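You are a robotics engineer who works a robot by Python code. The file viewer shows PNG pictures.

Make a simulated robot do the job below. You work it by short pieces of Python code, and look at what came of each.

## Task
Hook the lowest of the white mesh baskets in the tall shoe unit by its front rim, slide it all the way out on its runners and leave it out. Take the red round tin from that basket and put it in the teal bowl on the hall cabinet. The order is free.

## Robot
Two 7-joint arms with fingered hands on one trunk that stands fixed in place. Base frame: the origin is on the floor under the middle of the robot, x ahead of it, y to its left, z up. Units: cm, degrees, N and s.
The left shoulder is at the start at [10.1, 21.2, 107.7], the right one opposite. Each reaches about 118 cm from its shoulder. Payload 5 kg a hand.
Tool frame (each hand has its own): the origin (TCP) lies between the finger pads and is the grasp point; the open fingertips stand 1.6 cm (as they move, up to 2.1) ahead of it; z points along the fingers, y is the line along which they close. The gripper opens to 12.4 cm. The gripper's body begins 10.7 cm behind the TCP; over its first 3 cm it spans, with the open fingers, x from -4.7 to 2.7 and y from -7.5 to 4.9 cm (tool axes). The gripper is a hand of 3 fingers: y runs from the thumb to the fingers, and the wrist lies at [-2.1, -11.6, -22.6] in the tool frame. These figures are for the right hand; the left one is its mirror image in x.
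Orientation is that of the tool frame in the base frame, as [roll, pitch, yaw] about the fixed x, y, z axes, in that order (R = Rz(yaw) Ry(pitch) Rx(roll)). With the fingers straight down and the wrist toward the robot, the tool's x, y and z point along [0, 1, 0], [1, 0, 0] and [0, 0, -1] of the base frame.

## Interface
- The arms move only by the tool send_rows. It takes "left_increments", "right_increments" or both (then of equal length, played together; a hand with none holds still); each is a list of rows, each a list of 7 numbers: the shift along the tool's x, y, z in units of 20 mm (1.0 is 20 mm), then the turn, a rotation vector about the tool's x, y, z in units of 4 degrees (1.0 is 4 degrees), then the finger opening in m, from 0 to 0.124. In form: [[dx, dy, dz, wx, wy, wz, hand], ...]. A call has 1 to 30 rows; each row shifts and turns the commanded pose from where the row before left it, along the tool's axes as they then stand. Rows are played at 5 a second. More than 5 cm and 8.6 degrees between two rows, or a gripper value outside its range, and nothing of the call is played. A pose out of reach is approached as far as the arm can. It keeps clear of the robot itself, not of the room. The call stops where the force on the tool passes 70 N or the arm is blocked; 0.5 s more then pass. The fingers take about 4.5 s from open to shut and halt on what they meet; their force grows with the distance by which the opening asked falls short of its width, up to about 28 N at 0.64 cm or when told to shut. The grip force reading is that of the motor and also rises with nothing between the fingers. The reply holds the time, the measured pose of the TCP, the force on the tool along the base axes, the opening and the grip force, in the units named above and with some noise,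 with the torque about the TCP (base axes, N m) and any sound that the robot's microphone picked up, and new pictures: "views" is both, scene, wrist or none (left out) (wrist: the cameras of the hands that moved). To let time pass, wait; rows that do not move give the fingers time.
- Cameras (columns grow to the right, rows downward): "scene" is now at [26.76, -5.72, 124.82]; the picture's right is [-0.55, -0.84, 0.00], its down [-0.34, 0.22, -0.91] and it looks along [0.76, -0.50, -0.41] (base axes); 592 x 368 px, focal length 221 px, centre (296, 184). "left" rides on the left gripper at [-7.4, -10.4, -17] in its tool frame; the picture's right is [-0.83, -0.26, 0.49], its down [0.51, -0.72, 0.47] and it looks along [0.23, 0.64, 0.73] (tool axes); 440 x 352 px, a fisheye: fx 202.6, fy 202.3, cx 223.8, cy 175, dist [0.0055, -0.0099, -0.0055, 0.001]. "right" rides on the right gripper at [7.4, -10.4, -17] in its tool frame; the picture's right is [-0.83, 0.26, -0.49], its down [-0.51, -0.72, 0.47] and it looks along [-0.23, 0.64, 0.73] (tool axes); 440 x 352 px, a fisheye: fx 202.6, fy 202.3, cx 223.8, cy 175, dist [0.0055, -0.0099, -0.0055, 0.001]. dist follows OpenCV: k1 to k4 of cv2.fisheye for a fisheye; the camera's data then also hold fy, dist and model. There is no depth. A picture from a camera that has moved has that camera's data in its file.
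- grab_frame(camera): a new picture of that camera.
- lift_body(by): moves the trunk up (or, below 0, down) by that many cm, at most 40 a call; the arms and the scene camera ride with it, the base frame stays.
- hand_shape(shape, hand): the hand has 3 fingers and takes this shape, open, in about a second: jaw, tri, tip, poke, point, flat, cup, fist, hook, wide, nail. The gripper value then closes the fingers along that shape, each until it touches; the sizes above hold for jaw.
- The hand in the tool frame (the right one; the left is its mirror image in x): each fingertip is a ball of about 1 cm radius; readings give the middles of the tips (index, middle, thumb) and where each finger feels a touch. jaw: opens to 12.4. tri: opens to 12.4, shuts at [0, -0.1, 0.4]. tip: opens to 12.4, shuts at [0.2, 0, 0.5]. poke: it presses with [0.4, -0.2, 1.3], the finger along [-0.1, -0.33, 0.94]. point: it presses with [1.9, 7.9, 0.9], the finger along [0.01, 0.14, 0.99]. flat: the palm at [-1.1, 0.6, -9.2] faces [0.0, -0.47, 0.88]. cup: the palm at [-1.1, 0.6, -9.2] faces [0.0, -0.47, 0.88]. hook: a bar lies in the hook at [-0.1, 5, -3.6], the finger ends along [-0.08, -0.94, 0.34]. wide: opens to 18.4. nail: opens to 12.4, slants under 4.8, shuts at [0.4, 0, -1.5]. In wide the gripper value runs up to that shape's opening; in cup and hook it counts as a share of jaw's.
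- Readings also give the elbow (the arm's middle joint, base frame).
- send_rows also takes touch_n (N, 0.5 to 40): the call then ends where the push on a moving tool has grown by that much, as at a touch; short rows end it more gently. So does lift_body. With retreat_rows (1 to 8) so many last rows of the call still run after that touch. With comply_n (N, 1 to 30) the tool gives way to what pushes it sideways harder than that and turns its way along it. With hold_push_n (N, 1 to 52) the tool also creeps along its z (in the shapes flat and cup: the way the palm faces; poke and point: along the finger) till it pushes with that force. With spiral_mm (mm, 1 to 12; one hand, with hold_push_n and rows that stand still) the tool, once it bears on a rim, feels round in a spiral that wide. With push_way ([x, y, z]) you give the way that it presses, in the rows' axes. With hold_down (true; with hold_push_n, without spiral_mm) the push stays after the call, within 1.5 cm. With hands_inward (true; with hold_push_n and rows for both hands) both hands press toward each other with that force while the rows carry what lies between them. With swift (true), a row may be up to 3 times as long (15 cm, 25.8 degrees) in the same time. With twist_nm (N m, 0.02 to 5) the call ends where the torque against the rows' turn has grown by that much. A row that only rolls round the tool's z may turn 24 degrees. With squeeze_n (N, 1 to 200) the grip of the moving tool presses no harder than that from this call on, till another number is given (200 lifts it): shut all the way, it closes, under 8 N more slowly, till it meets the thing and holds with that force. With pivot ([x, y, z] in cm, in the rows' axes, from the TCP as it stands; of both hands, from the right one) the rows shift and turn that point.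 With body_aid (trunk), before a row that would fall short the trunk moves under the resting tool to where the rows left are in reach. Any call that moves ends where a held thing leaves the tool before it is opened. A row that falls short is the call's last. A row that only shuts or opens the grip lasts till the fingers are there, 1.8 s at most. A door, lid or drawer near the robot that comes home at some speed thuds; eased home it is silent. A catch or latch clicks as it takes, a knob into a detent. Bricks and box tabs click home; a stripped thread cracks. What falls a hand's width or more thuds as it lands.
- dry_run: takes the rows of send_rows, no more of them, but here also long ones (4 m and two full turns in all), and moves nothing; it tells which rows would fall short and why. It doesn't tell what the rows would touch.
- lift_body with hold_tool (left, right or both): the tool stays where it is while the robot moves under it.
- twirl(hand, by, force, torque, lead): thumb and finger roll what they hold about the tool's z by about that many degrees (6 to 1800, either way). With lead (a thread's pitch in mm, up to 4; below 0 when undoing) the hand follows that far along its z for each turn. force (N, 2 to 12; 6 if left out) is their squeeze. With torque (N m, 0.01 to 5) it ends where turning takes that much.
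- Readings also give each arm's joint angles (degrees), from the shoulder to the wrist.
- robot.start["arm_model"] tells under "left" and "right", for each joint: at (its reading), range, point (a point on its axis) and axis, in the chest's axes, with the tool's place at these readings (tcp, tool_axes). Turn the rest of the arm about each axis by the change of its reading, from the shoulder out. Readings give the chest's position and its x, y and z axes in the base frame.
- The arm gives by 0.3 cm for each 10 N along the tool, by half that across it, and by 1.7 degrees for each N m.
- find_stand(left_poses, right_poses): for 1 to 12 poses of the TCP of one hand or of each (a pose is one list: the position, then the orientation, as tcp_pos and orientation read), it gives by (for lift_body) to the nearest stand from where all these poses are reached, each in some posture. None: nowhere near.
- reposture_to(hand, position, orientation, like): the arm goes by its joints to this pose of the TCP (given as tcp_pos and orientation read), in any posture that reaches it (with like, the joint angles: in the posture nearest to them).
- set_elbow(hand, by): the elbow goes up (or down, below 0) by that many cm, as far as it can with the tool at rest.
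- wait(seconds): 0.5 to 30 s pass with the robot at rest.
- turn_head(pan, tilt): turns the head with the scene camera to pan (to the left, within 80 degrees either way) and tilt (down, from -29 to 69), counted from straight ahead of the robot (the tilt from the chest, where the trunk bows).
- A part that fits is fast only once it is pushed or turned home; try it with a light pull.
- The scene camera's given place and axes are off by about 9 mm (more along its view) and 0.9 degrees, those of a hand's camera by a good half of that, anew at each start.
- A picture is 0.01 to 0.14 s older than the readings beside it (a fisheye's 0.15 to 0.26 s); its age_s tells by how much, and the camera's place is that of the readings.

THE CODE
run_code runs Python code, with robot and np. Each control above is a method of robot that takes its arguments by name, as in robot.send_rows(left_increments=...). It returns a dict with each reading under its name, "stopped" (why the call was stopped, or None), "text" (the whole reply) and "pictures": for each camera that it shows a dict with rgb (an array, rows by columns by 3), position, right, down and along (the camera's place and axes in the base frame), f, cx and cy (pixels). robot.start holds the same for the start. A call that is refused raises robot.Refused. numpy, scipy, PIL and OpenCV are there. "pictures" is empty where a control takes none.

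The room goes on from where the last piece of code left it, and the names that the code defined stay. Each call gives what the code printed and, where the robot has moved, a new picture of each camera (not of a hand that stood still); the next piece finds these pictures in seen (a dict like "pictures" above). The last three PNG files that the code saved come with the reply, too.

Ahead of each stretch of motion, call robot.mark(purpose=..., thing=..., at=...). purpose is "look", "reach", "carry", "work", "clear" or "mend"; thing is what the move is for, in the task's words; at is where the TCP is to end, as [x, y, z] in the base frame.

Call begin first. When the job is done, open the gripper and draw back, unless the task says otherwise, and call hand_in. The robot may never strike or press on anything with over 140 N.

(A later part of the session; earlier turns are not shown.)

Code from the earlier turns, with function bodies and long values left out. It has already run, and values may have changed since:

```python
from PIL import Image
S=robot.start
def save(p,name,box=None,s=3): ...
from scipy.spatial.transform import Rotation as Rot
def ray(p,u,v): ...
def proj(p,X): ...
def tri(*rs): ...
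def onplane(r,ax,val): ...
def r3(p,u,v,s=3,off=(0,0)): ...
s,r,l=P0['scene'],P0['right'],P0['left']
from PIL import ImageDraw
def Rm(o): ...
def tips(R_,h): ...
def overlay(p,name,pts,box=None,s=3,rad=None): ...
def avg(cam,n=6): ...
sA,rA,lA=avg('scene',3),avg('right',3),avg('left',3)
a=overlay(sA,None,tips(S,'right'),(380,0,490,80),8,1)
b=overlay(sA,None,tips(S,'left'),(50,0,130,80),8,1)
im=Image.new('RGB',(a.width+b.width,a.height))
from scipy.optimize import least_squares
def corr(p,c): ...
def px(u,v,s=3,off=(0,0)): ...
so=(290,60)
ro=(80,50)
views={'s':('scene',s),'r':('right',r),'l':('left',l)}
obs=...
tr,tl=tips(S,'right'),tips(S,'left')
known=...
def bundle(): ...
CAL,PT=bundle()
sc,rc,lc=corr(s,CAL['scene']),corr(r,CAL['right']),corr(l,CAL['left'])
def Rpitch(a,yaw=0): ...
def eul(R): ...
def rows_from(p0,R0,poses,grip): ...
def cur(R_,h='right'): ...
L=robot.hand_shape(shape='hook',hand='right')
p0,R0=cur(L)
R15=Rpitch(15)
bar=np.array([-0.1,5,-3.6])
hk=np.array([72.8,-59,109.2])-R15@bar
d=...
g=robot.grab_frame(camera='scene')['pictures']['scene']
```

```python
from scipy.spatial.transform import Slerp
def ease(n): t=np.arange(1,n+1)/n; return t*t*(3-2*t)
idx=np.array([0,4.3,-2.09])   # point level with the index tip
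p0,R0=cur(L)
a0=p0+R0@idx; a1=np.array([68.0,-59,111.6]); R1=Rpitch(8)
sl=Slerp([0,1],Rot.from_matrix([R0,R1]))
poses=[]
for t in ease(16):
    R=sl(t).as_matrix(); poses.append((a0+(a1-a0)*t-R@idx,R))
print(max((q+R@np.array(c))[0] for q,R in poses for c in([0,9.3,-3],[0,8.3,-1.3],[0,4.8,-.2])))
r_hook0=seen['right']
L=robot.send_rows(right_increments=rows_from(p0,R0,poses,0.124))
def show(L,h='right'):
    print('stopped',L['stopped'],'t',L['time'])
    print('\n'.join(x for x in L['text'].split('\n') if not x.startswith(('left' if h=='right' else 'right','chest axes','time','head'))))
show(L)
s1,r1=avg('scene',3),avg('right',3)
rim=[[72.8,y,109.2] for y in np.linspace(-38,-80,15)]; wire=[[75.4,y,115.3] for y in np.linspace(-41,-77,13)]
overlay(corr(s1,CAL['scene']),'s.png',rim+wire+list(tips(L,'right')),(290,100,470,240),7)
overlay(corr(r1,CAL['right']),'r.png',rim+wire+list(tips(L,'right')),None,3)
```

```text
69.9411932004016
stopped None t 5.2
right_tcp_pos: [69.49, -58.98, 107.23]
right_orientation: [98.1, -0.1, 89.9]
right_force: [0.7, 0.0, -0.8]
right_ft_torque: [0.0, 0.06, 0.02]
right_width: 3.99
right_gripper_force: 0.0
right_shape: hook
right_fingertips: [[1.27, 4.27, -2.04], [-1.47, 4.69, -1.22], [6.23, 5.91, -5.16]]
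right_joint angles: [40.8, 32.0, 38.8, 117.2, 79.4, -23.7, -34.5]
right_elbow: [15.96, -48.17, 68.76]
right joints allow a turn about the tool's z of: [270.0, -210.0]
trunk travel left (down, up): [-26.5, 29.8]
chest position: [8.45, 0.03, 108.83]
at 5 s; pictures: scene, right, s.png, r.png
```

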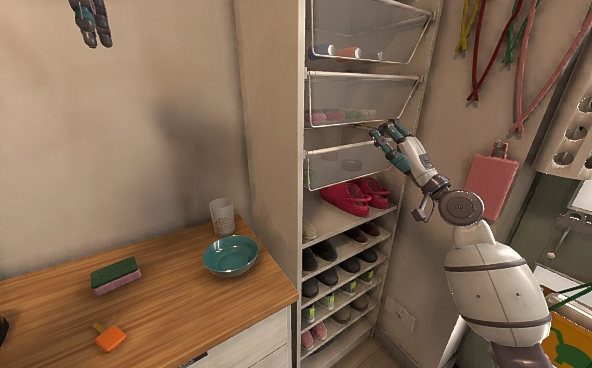

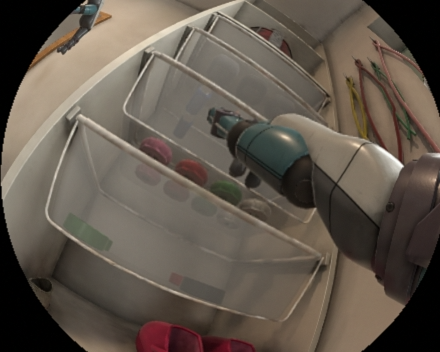

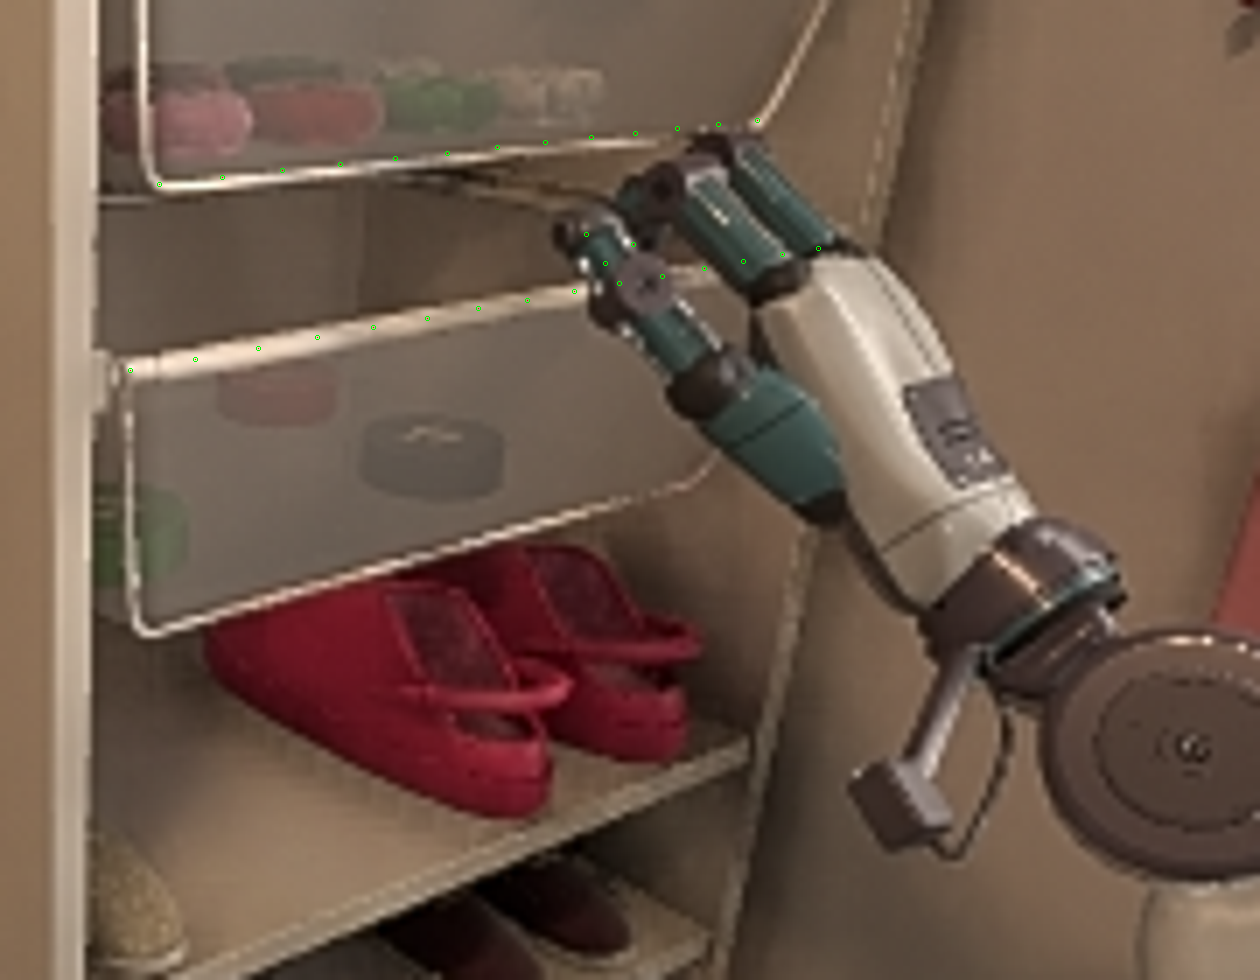

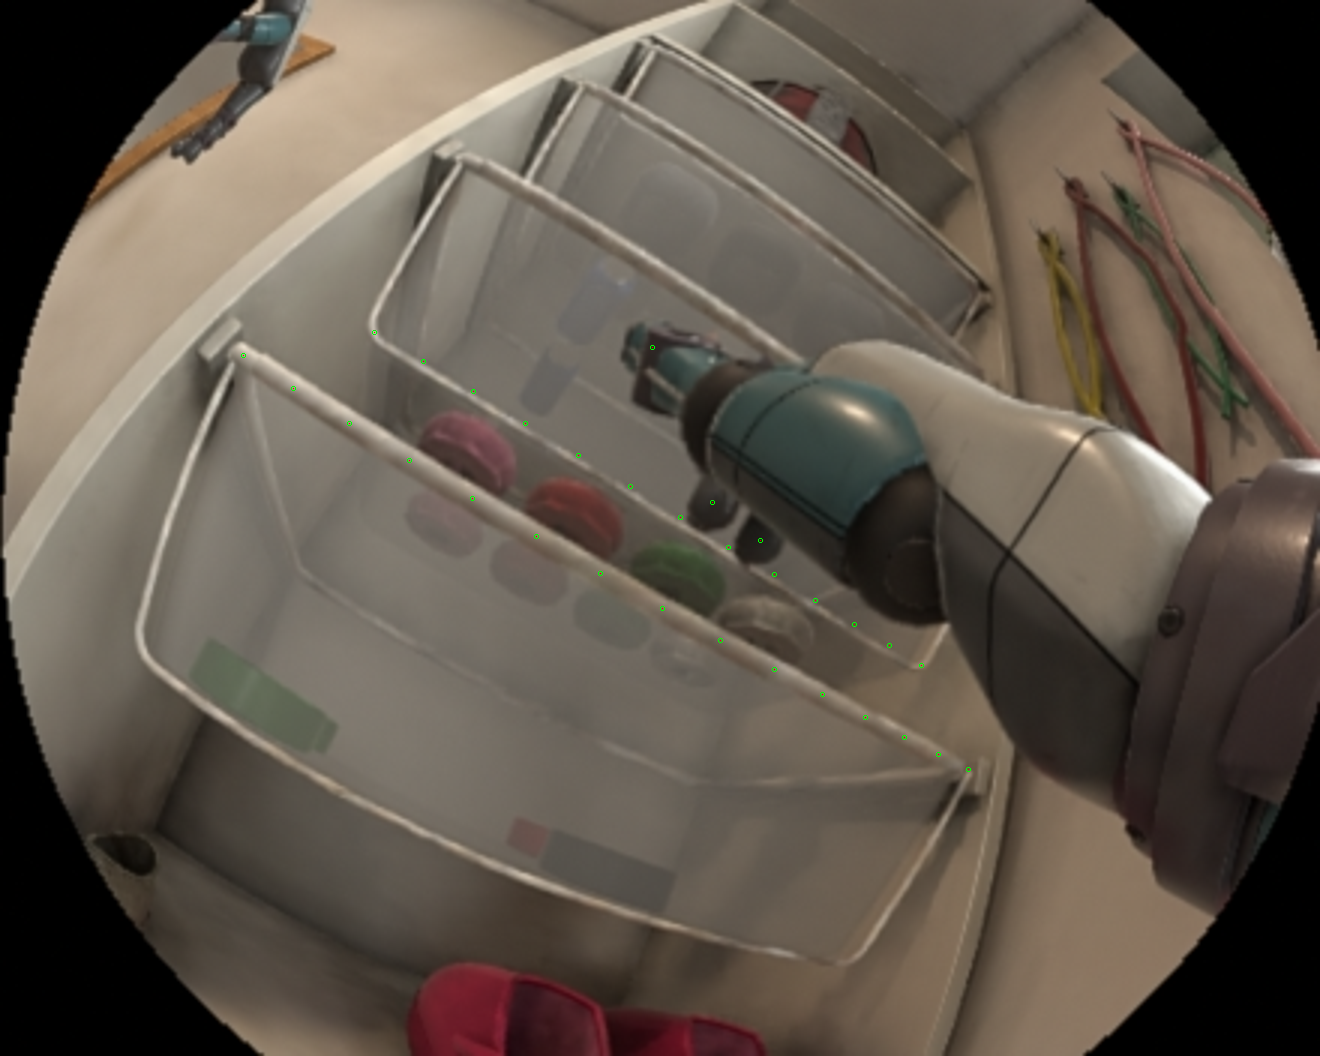

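```python
views['r1']=('right',r1)
obs['rim1L'].append(('r1',px(239,352))); obs['rim2L'].append(('r1',px(462,158)))
obs['b1L'].append(('r1',px(143,655))); obs['b1R'].append(('r1',px(846,962))); obs['b2L'].append(('r1',px(376,335)))
obs['rim1R']=[('s',px(933,607,8,so)),('r1',px(970,770))]
obs['b2R']=[('s',px(868,463,8,so)),('r1',px(920,667))]
CAL,PT=bundle()
rc1=corr(r1,CAL['right']); sc=corr(s,CAL['scene']); rc=corr(r,CAL['right'])
print('back rim',onplane(ray(rc1,*px(300,570)),2,109.2),onplane(ray(rc1,*px(695,783)),2,109.2))
print('red',tri(ray(sc,*px(315,770,8,so)),ray(rc,*px(820,650,6,ro))))
overlay(corr(r_hook0,CAL['right']),'r0.png',[PT['rim1R'],PT['b2R'],PT['b1R']],(160,90,320,250),6)
overlay(rc1,'r.png',list(tips(L,'right')),(160,90,320,250),6,1)
```

```text
[[-0.62  0.15  1.15  0.8  -0.81 -0.19]
 [ 0.05  0.19 -0.87 -0.45 -0.01  0.12]
 [-0.13  0.05 -0.02 -0.1  -0.2  -0.04]] rms 0.5442669725734288
rim1L [ 72.8 -37.6 109.3]
rim2L [ 72.8 -37.7 127.5]
b1L [ 75.7 -40.9  96.9]
b1R [ 75.9 -77.4  96.9]
b2L [ 75.5 -40.9 115.4]
b3L [ 75.7 -41.1 131.5]
black [ 83.1 -64.9  99.5]
bowl [ 79.5 -16.7  81.9]
cabF [ 61.4 -27.5  77.5]
cabB [105.8 -27.4  77.8]
sponge [90.5 10.5 80.7]
orange [71.6 10.2 79.3]
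glass [ 97.6 -19.8  88.9]
bagTL [ 53.5 -84.9 106.1]
bagBL [ 52.9 -83.2  89.2]
bagBR [ 43.5 -83.8  89.2]
rim1R [ 72.8 -80.3 109.2]
b2R [ 75.4 -77.1 115.2]
back rim [103.3 -37.8 109.2] [105.1 -79.8 109.2]
red (array([ 97. , -66.2,  98.2]), [0.1, 0.1])
at 5 s; pictures: r0.png, r.png
```

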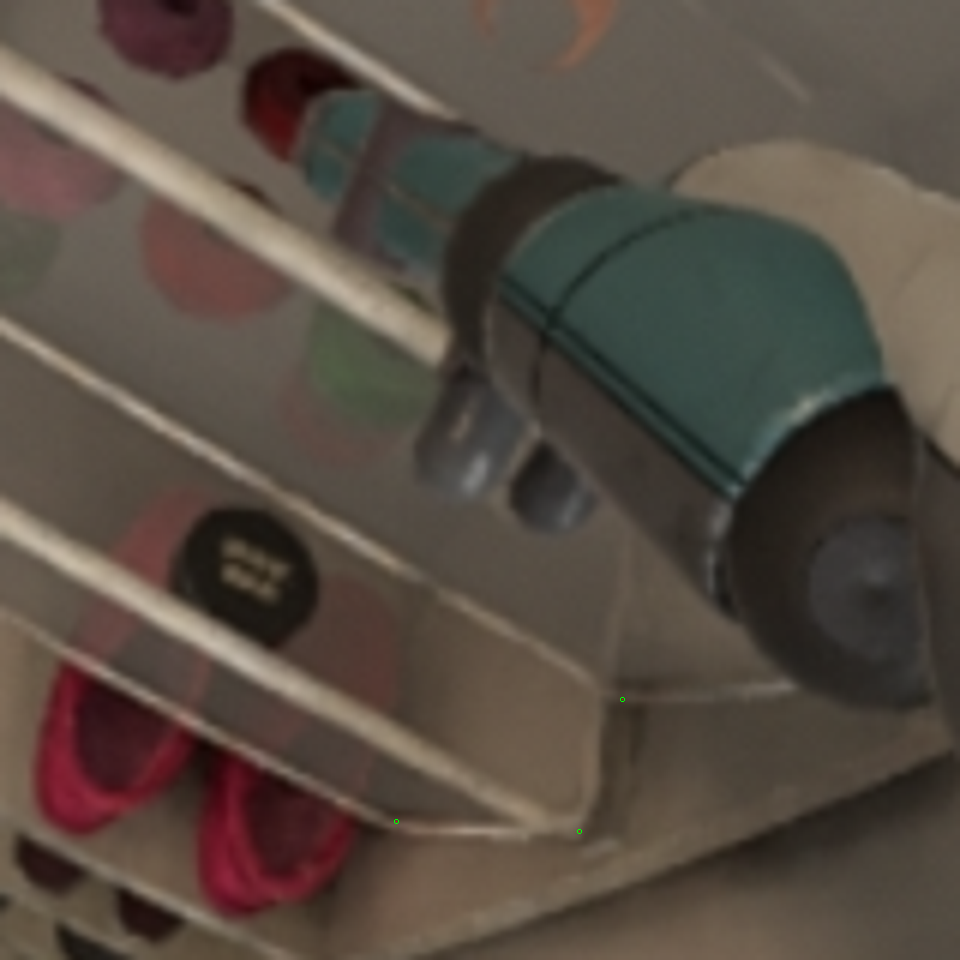

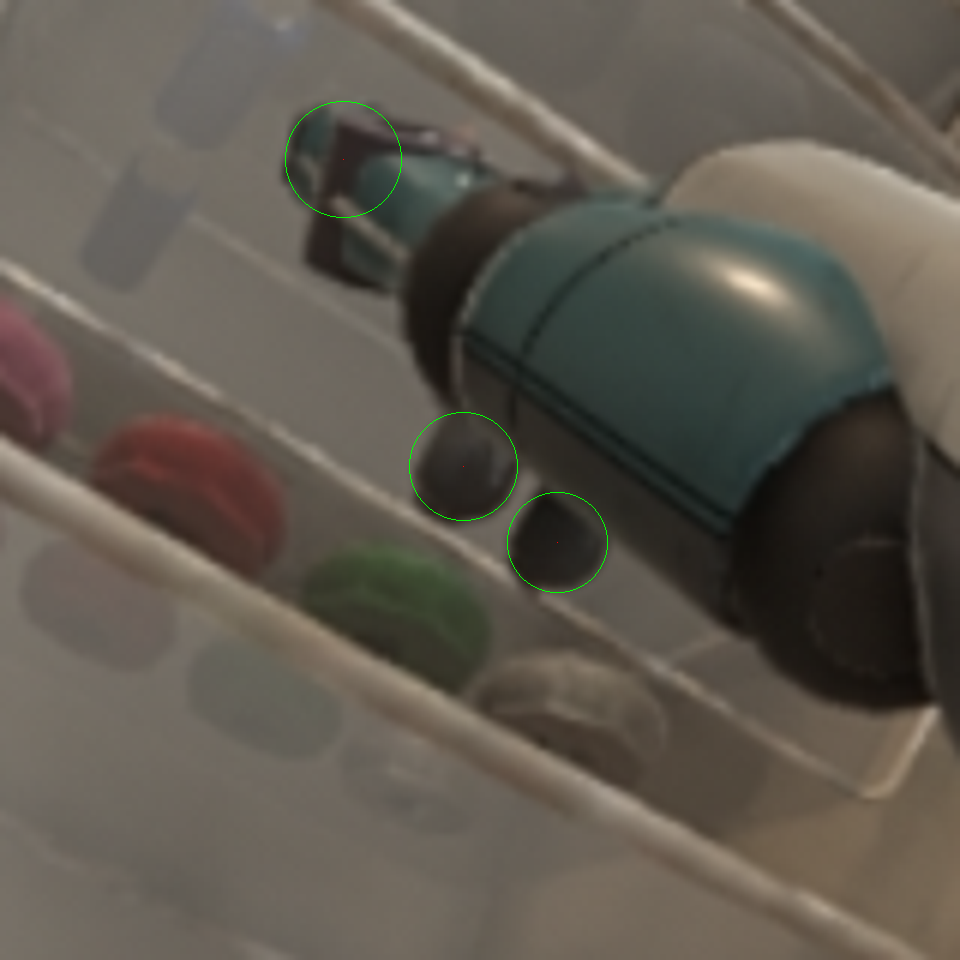

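```python
def Rh(a,roll): return Rot.from_euler('x',roll,degrees=True).as_matrix()@Rpitch(a)
ix=np.array([1.25,4.27,-2.04])
way=[(69.2,111.6,8,0),(70.5,111.5,8,0),(71.7,111.4,9,1),(72.8,111.35,10,2),(73.9,111.05,13,4),(74.65,110.2,17,6),(74.85,109.2,20,8),(74.7,108.4,23,9),(74.5,107.7,25,10)]
poses=[(np.array([X,-57.75,Z])-Rh(a,ro_)@ix,Rh(a,ro_)) for X,Z,a,ro_ in way]
p0,R0=cur(L)
L=robot.send_rows(right_increments=rows_from(p0,R0,poses,0.124),touch_n=5)
show(L); print(tips(L,'right').round(1))
s2,r2=avg('scene',2),avg('right',2)
save(s2,'s.png',(290,100,470,240),7); save(r2,'r.png',(130,70,330,250),6)
```

```text
stopped None t 9.5
right_tcp_pos: [74.6, -58.36, 102.59]
right_orientation: [115.0, -10.1, 89.8]
right_force: [0.0, 0.0, -1.0]
right_ft_torque: [0.05, 0.01, 0.02]
right_width: 3.99
right_gripper_force: 0.0
right_shape: hook
right_fingertips: [[1.27, 4.27, -2.04], [-1.47, 4.69, -1.22], [6.23, 5.91, -5.16]]
right_joint angles: [49.0, 30.7, 35.3, 114.9, 56.0, -41.9, -8.2]
right_elbow: [21.54, -47.46, 69.41]
right joints allow a turn about the tool's z of: [290.0, -200.0]
trunk travel left (down, up): [-26.5, 29.8]
chest position: [8.47, 0.03, 108.83]
[[ 74.6 -57.9 107.5]
 [ 75.5 -60.6 107. ]
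 [ 72.4 -53.5 111.1]]
at 10 s; pictures: scene, right, s.png, r.png
```

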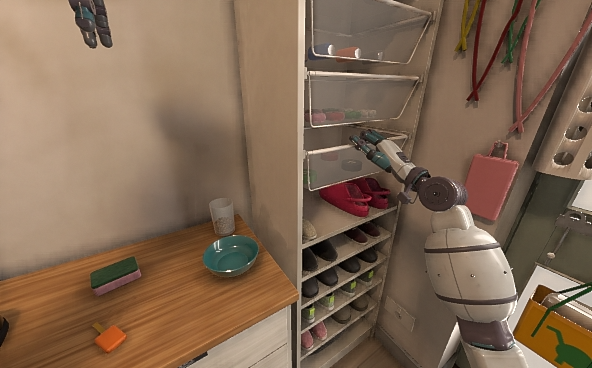

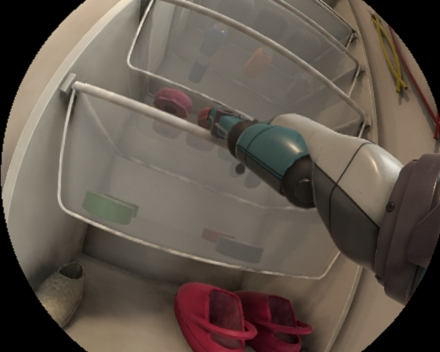

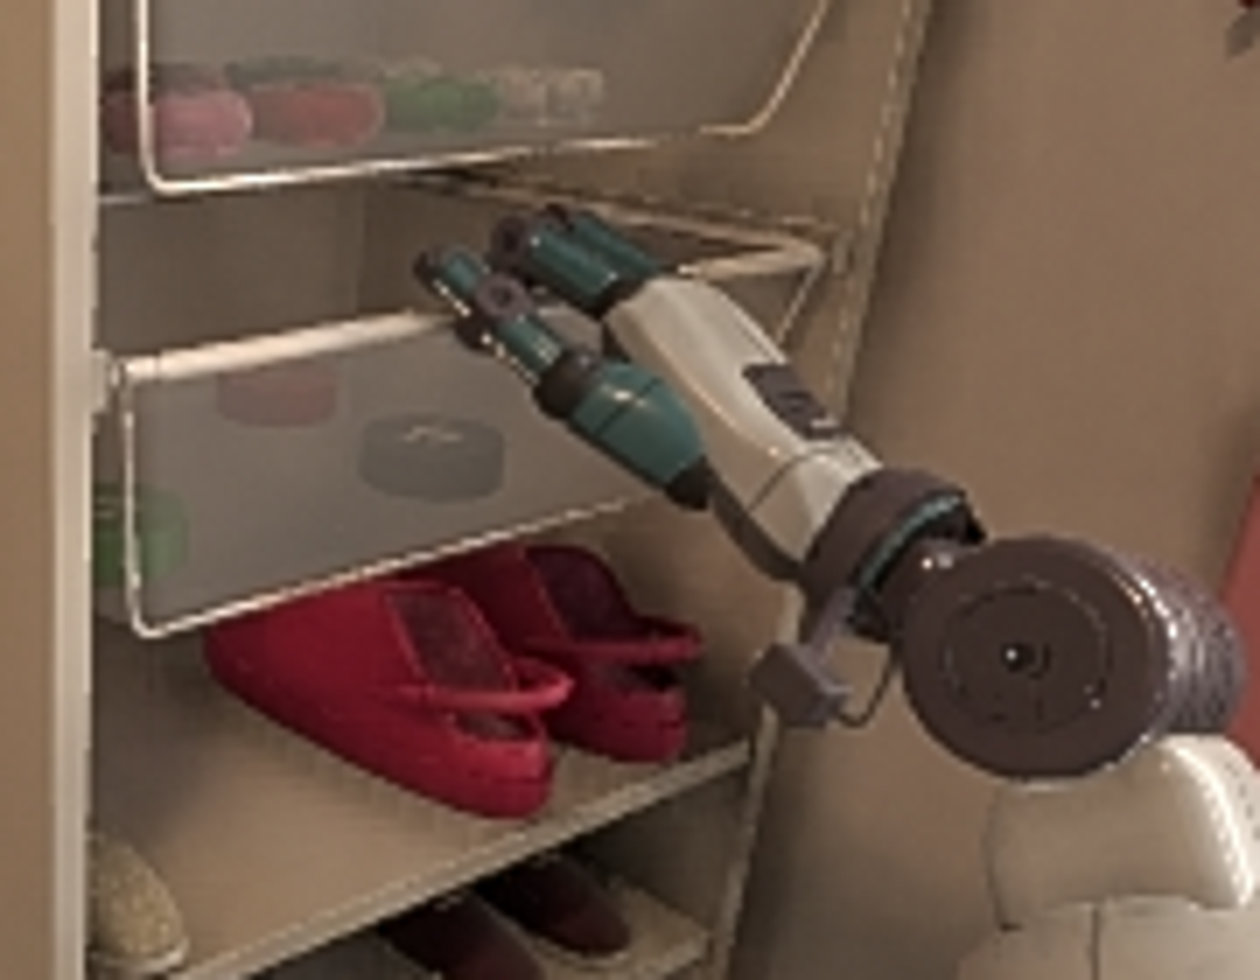

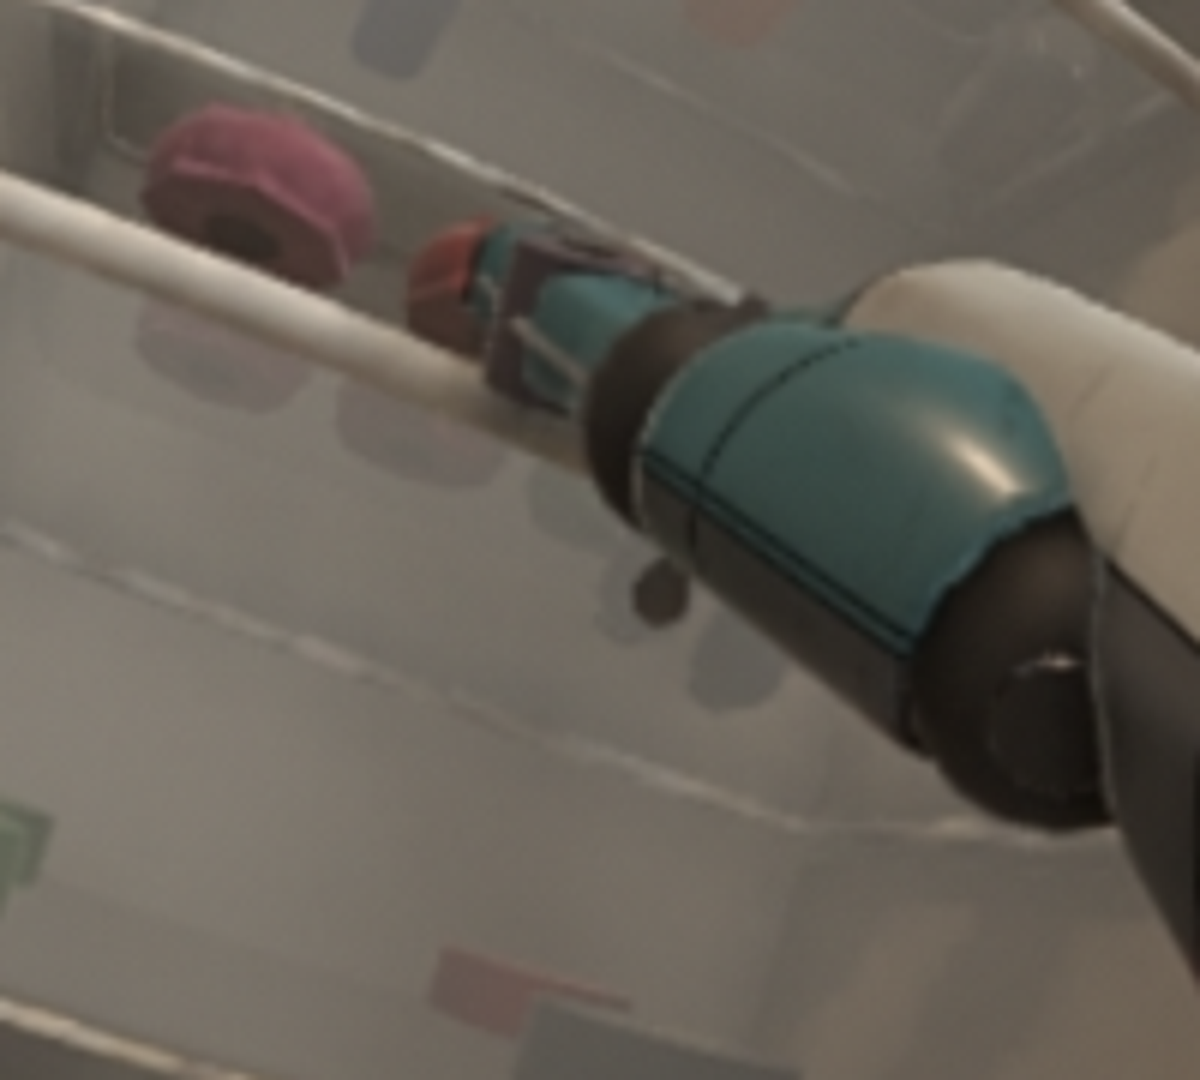

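```python
robot.mark(purpose='work',thing='lowest white mesh basket',at=[47,-58.4,102.6])
p0,R0=cur(L); pH,RH=p0,R0
st=[.2,.35,.5,.7,.85,1,1.1,1.1,1.1,1.1,1.1,1.1,1.1,1,.9,.8,.6,.4]
poses=[(p0+[-d,0,0],R0) for d in np.cumsum(st)]
L=robot.send_rows(right_increments=rows_from(p0,R0,poses,0.124))
show(L); print(tips(L,'right').round(1))
s3,r3_=avg('scene',2),avg('right',2)
save(s3,'s.png',(290,90,530,270),5); save(r3_,'r.png',None,3)
```

```text
stopped None t 13.5
right_tcp_pos: [59.53, -58.16, 102.66]
right_orientation: [114.9, -10.1, 89.9]
right_force: [1.6, -0.4, 0.7]
right_ft_torque: [0.0, 0.06, -0.01]
right_width: 3.99
right_gripper_force: 0.1
right_shape: hook
right_fingertips: [[1.27, 4.27, -2.04], [-1.47, 4.69, -1.22], [6.23, 5.91, -5.16]]
right_touch: [[1.18, 3.65, -2.63], -, -]
right_joint angles: [34.2, 27.8, 52.6, 129.0, 67.0, -47.6, -8.1]
right_elbow: [10.63, -45.82, 66.77]
right joints allow a turn about the tool's z of: [100.0, -200.0]
trunk travel left (down, up): [-26.5, 29.8]
chest position: [8.43, 0.03, 108.87]
[[ 59.5 -57.7 107.5]
 [ 60.4 -60.4 107.1]
 [ 57.3 -53.3 111.2]]
at 13 s; pictures: scene, right, s.png, r.png
```

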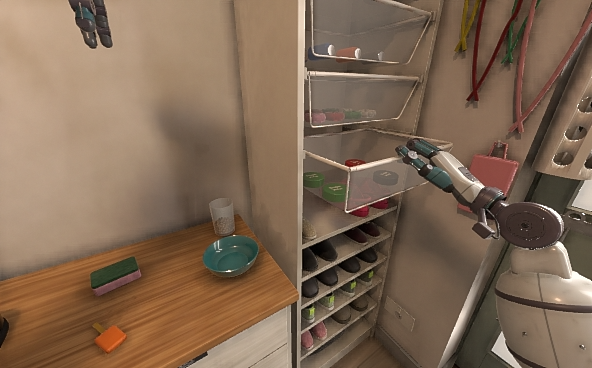

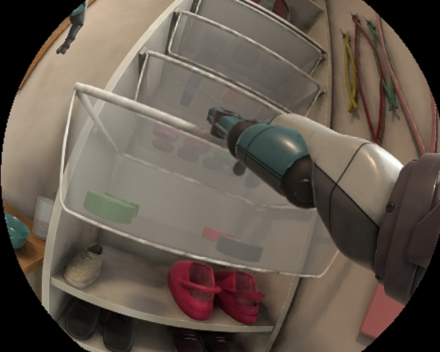

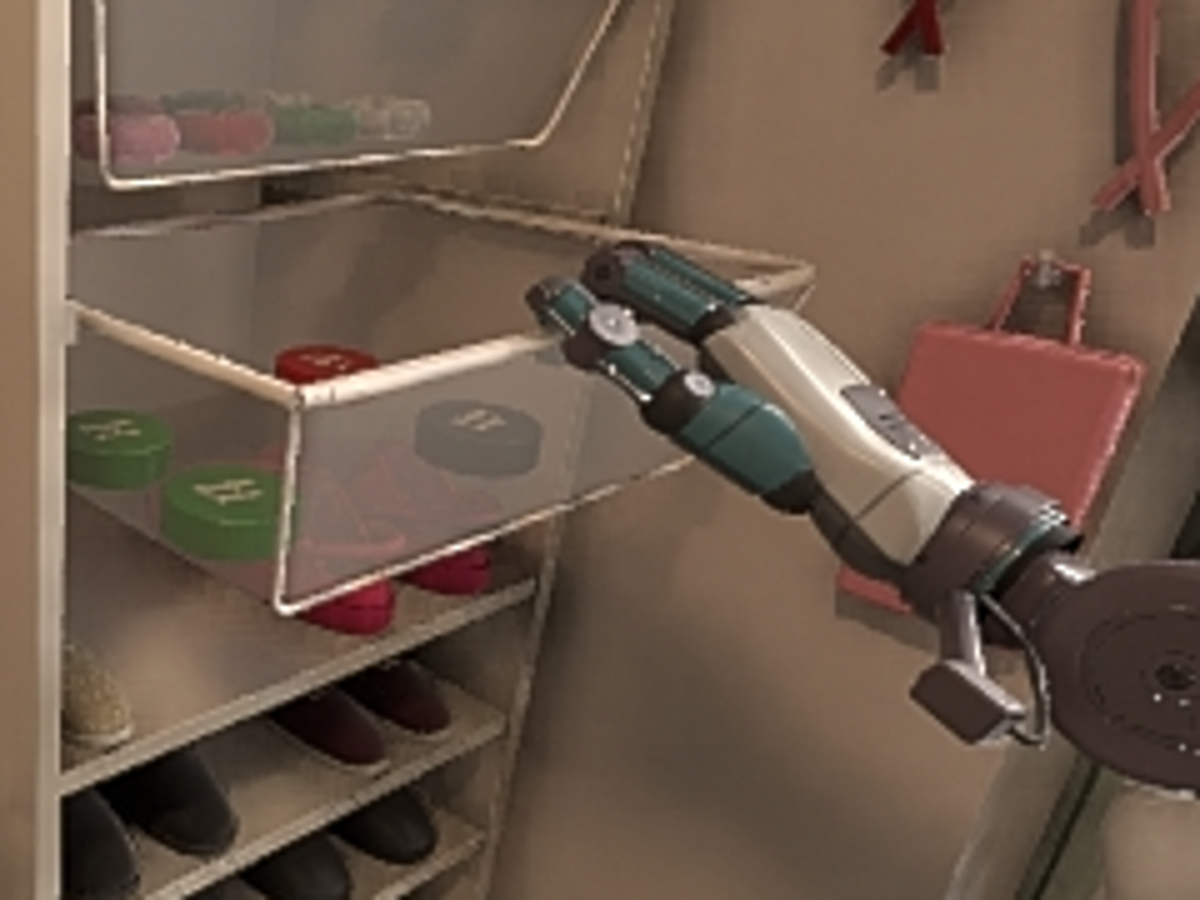

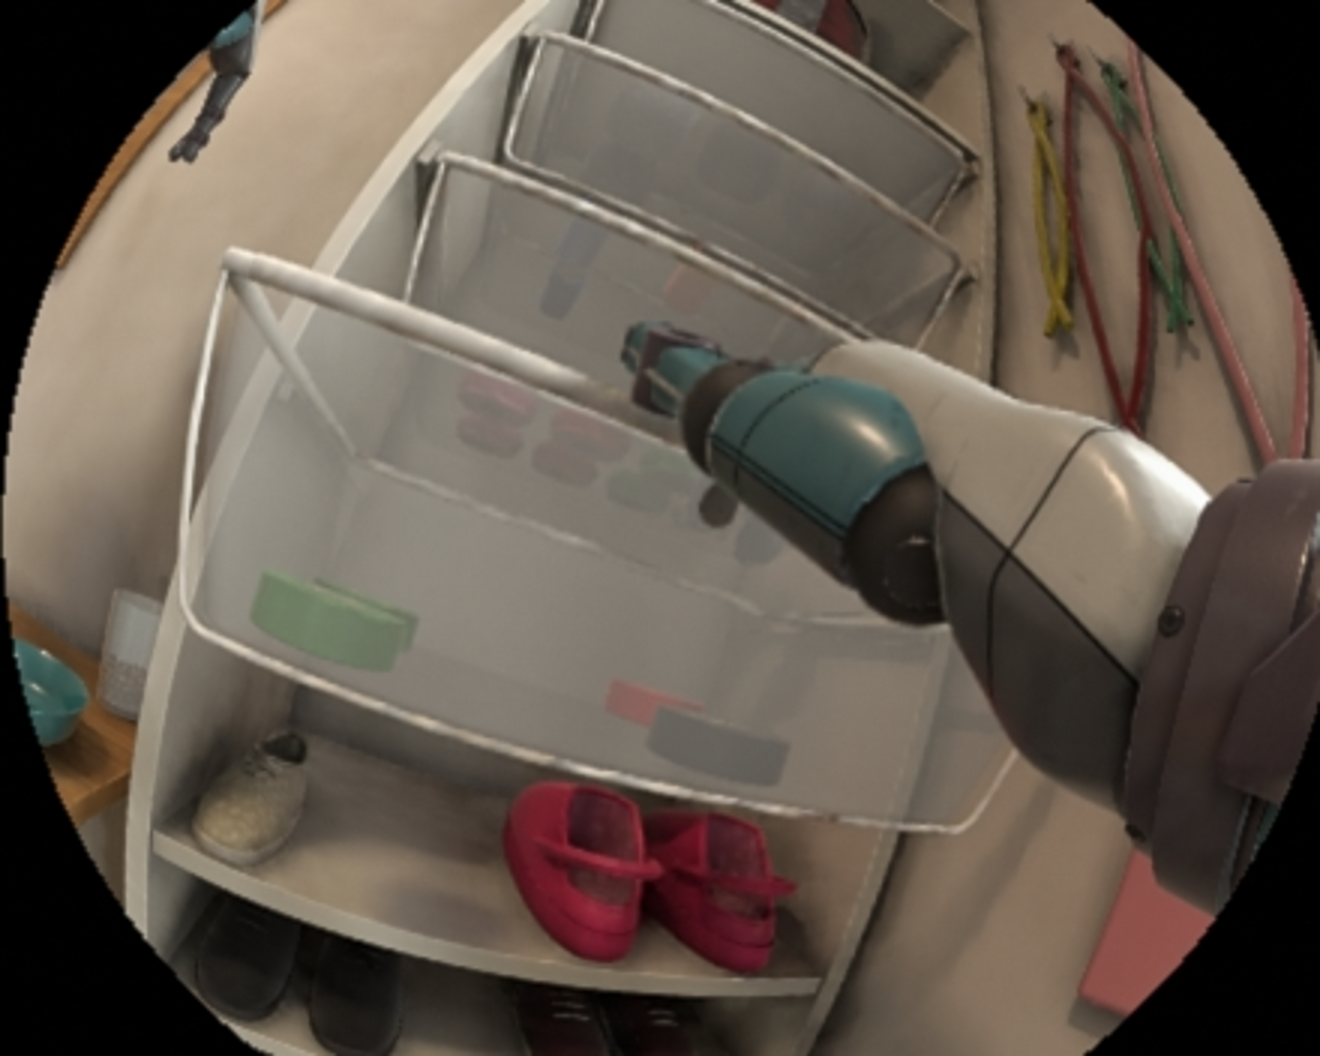

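```python
p0,R0=cur(L)
poses=[(p0+[-d,0,0],R0) for d in np.arange(1,28)*0.49]
L=robot.send_rows(right_increments=rows_from(p0,R0,poses,0.124),touch_n=8)
show(L); print(tips(L,'right').round(1), 'travel',pH[0]-L['right_tcp_pos'][0])
s4,r4=avg('scene',3),avg('right',3)
save(s4,'s.png',(290,90,530,270),5); save(r4,'r.png',None,3)
```

```text
stopped stopped in row 24 (right hand): the force on the tool changed by as much as was asked; the commanded pose now lies on the row's line, as far along as the tool got t 18.8
right_tcp_pos: [49.12, -58.15, 102.25]
right_orientation: [115.7, -10.0, 89.6]
right_force: [7.2, -0.4, 2.4]
right_ft_torque: [0.06, 0.34, -0.03]
right_width: 3.99
right_gripper_force: 0.1
right_shape: hook
right_fingertips: [[1.21, 4.33, -1.98], [-1.47, 4.69, -1.22], [6.23, 5.91, -5.16]]
right_touch: [[1.14, 3.92, -2.47], -, -]
right_joint angles: [25.3, 23.7, 66.9, 135.5, 79.2, -52.0, -11.1]
right_elbow: [3.15, -43.63, 65.5]
right joints allow a turn about the tool's z of: [30.0, -190.0]
trunk travel left (down, up): [-26.6, 29.8]
chest position: [8.77, -0.02, 109.02]
stopped in row 24 (right hand): the force on the tool changed by as much as was asked; the commanded pose now lies on the row's line, as far along as the tool got
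[[ 49.2 -57.8 107.1]
 [ 50.  -60.4 106.7]
 [ 47.1 -53.3 110.8]] travel 25.479999999999997
at 19 s; pictures: scene, right, s.png, r.png
```

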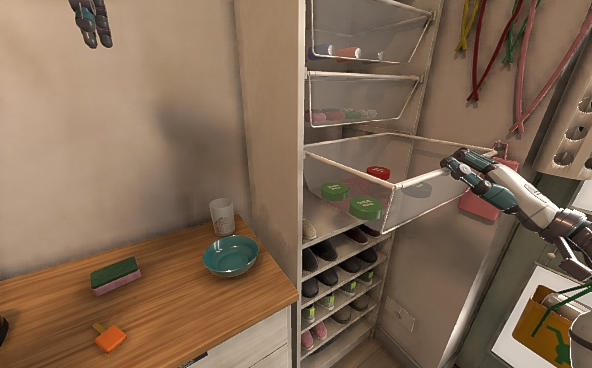

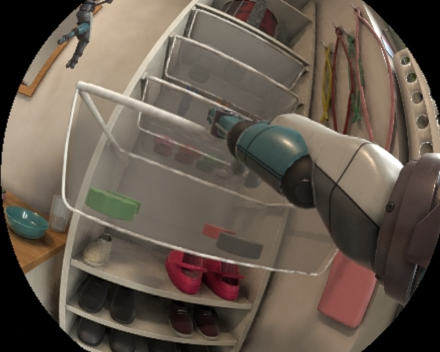

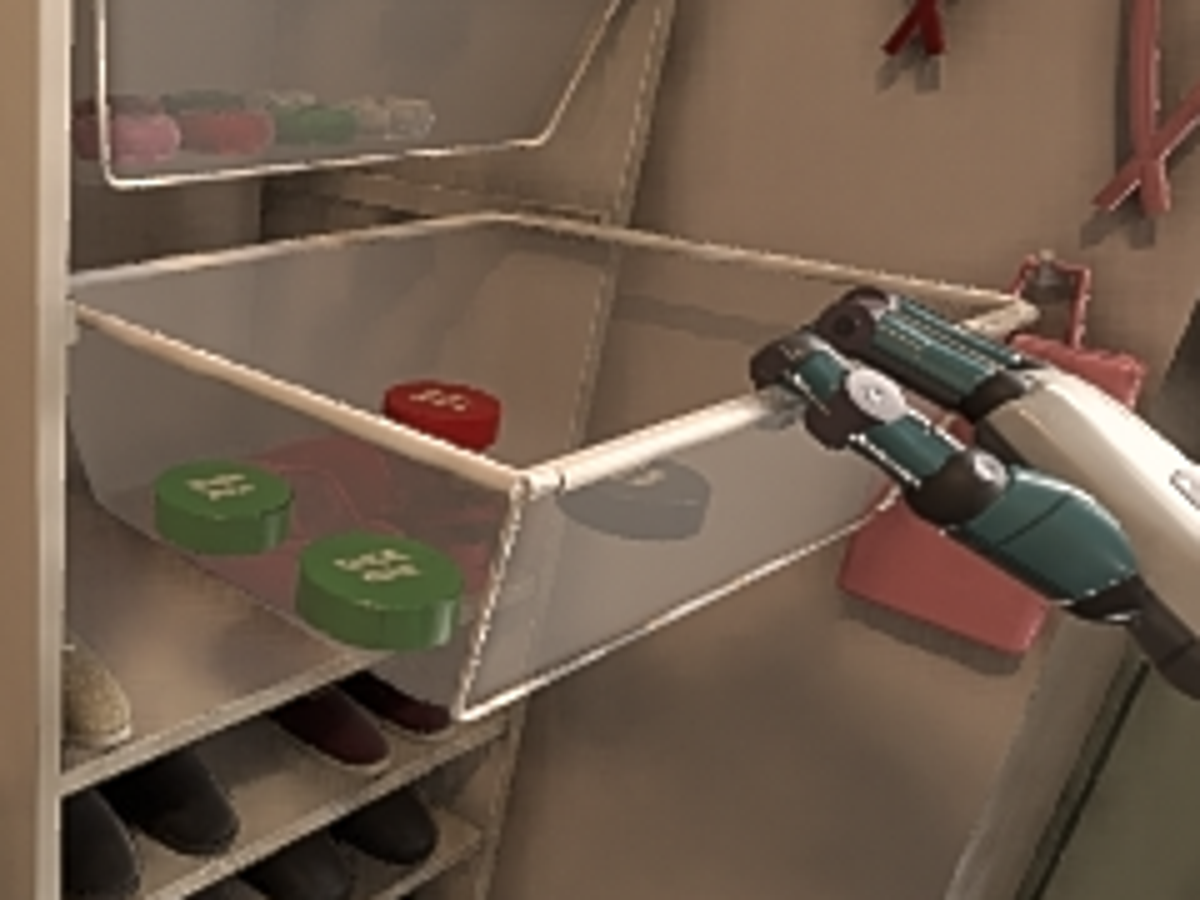

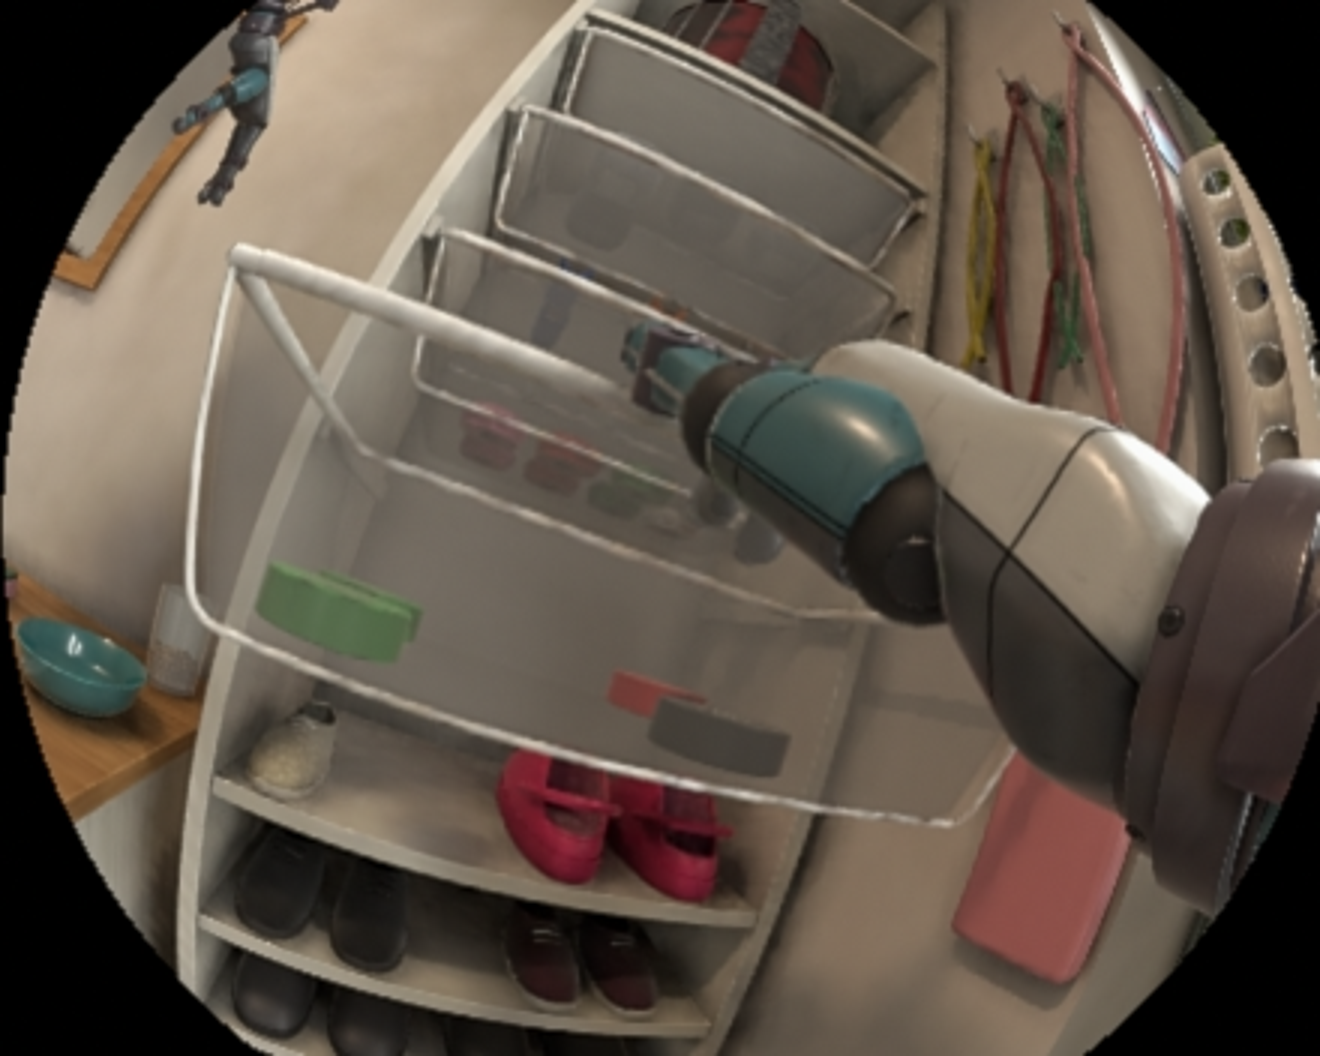

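```python
sc4=corr(s4,CAL['scene']); rc4=corr(r4,CAL['right']); o4=(290,90)
print('rimL',tri(ray(sc4,*px(523,483,5,o4)),ray(rc4,*px(238,257))))
print('rimR',onplane(ray(sc4,*px(1030,312,5,o4)),2,109.2))
print('backR',tri(ray(sc4,*px(500,217,5,o4)),ray(rc4,*px(795,613))))
print('backL',onplane(ray(rc4,*px(365,455)),2,109.25),onplane(ray(rc4,*px(365,455)),1,-37.7))
print('peg',tri(ray(sc4,*px(1045,268,5,o4)),ray(rc,*px(746,986))))
print('bag TL,TR',tri(ray(sc,*px(1423,465)),ray(rc,*px(742,922))),tri(ray(sc,*px(1551,487)),ray(rc,*px(712,1035))))
print('bag BL',tri(ray(sc4,*px(840,588,5,o4)),ray(rc,*px(628,912)),ray(rc4,*px(953,940))))
print('red top',onplane(ray(sc4,*px(442,400,5,o4)),2,99.5),'black',onplane(ray(sc4,*px(636,482,5,o4)),2,99.5))
print('green',onplane(ray(sc4,*px(222,486,5,o4)),2,99.5),onplane(ray(sc4,*px(380,566,5,o4)),2,99.5))
print('red mid',tri(ray(sc4,*px(442,415,5,o4)),ray(rc4,*px(657,700))))
def circ(c,rad,z,n=16): return [[c[0]+rad*np.cos(t),c[1]+rad*np.sin(t),z] for t in np.linspace(0,2*np.pi,n,endpoint=False)]
c=onplane(ray(sc4,*px(442,400,5,o4)),2,99.5)
overlay(sc4,'s.png',circ(c,3.6,99.5)+circ(c,3.6,96.8),(350,145,410,195),16)
overlay(rc4,'r.png',circ(c,3.6,99.5)+circ(c,3.6,96.8),(190,205,270,270),12)
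a=overlay(sA,None,[],(450,125,530,230),8); b=overlay(s4,None,[],(450,125,530,230),8)
im=Image.new('RGB',(a.width+b.width,a.height));im.paste(a,(0,0));im.paste(b,(a.width,0));im.save('b.png')
```

```text
rimL (array([ 47.8, -37.7, 109.2]), [0.01, 0.01])
rimR [ 47.4 -78.8 109.2]
backR (array([ 79.6, -80. , 109.1]), [0.14, 0.14])
backL [ 80.9 -37.9 109.2] [ 81.9 -37.7 109.4]
peg (array([ 48.5, -83.3, 110.7]), [0.15, 0.15])
bag TL,TR (array([ 53.5, -84.9, 106.1]), [0.01, 0.01]) (array([ 43.7, -84.7, 106.5]), [0.14, 0.14])
bag BL (array([ 52.9, -83.5,  88.6]), [0.3, 0.1, 0.26])
red top [ 72.1 -66.   99.5] black [ 57.4 -63.9  99.5]
green [ 69.3 -44.3  99.5] [ 58.2 -44.3  99.5]
red mid (array([ 72.2, -66.4,  98.3]), [0.05, 0.05])
at 19 s; pictures: s.png, r.png, b.png
```

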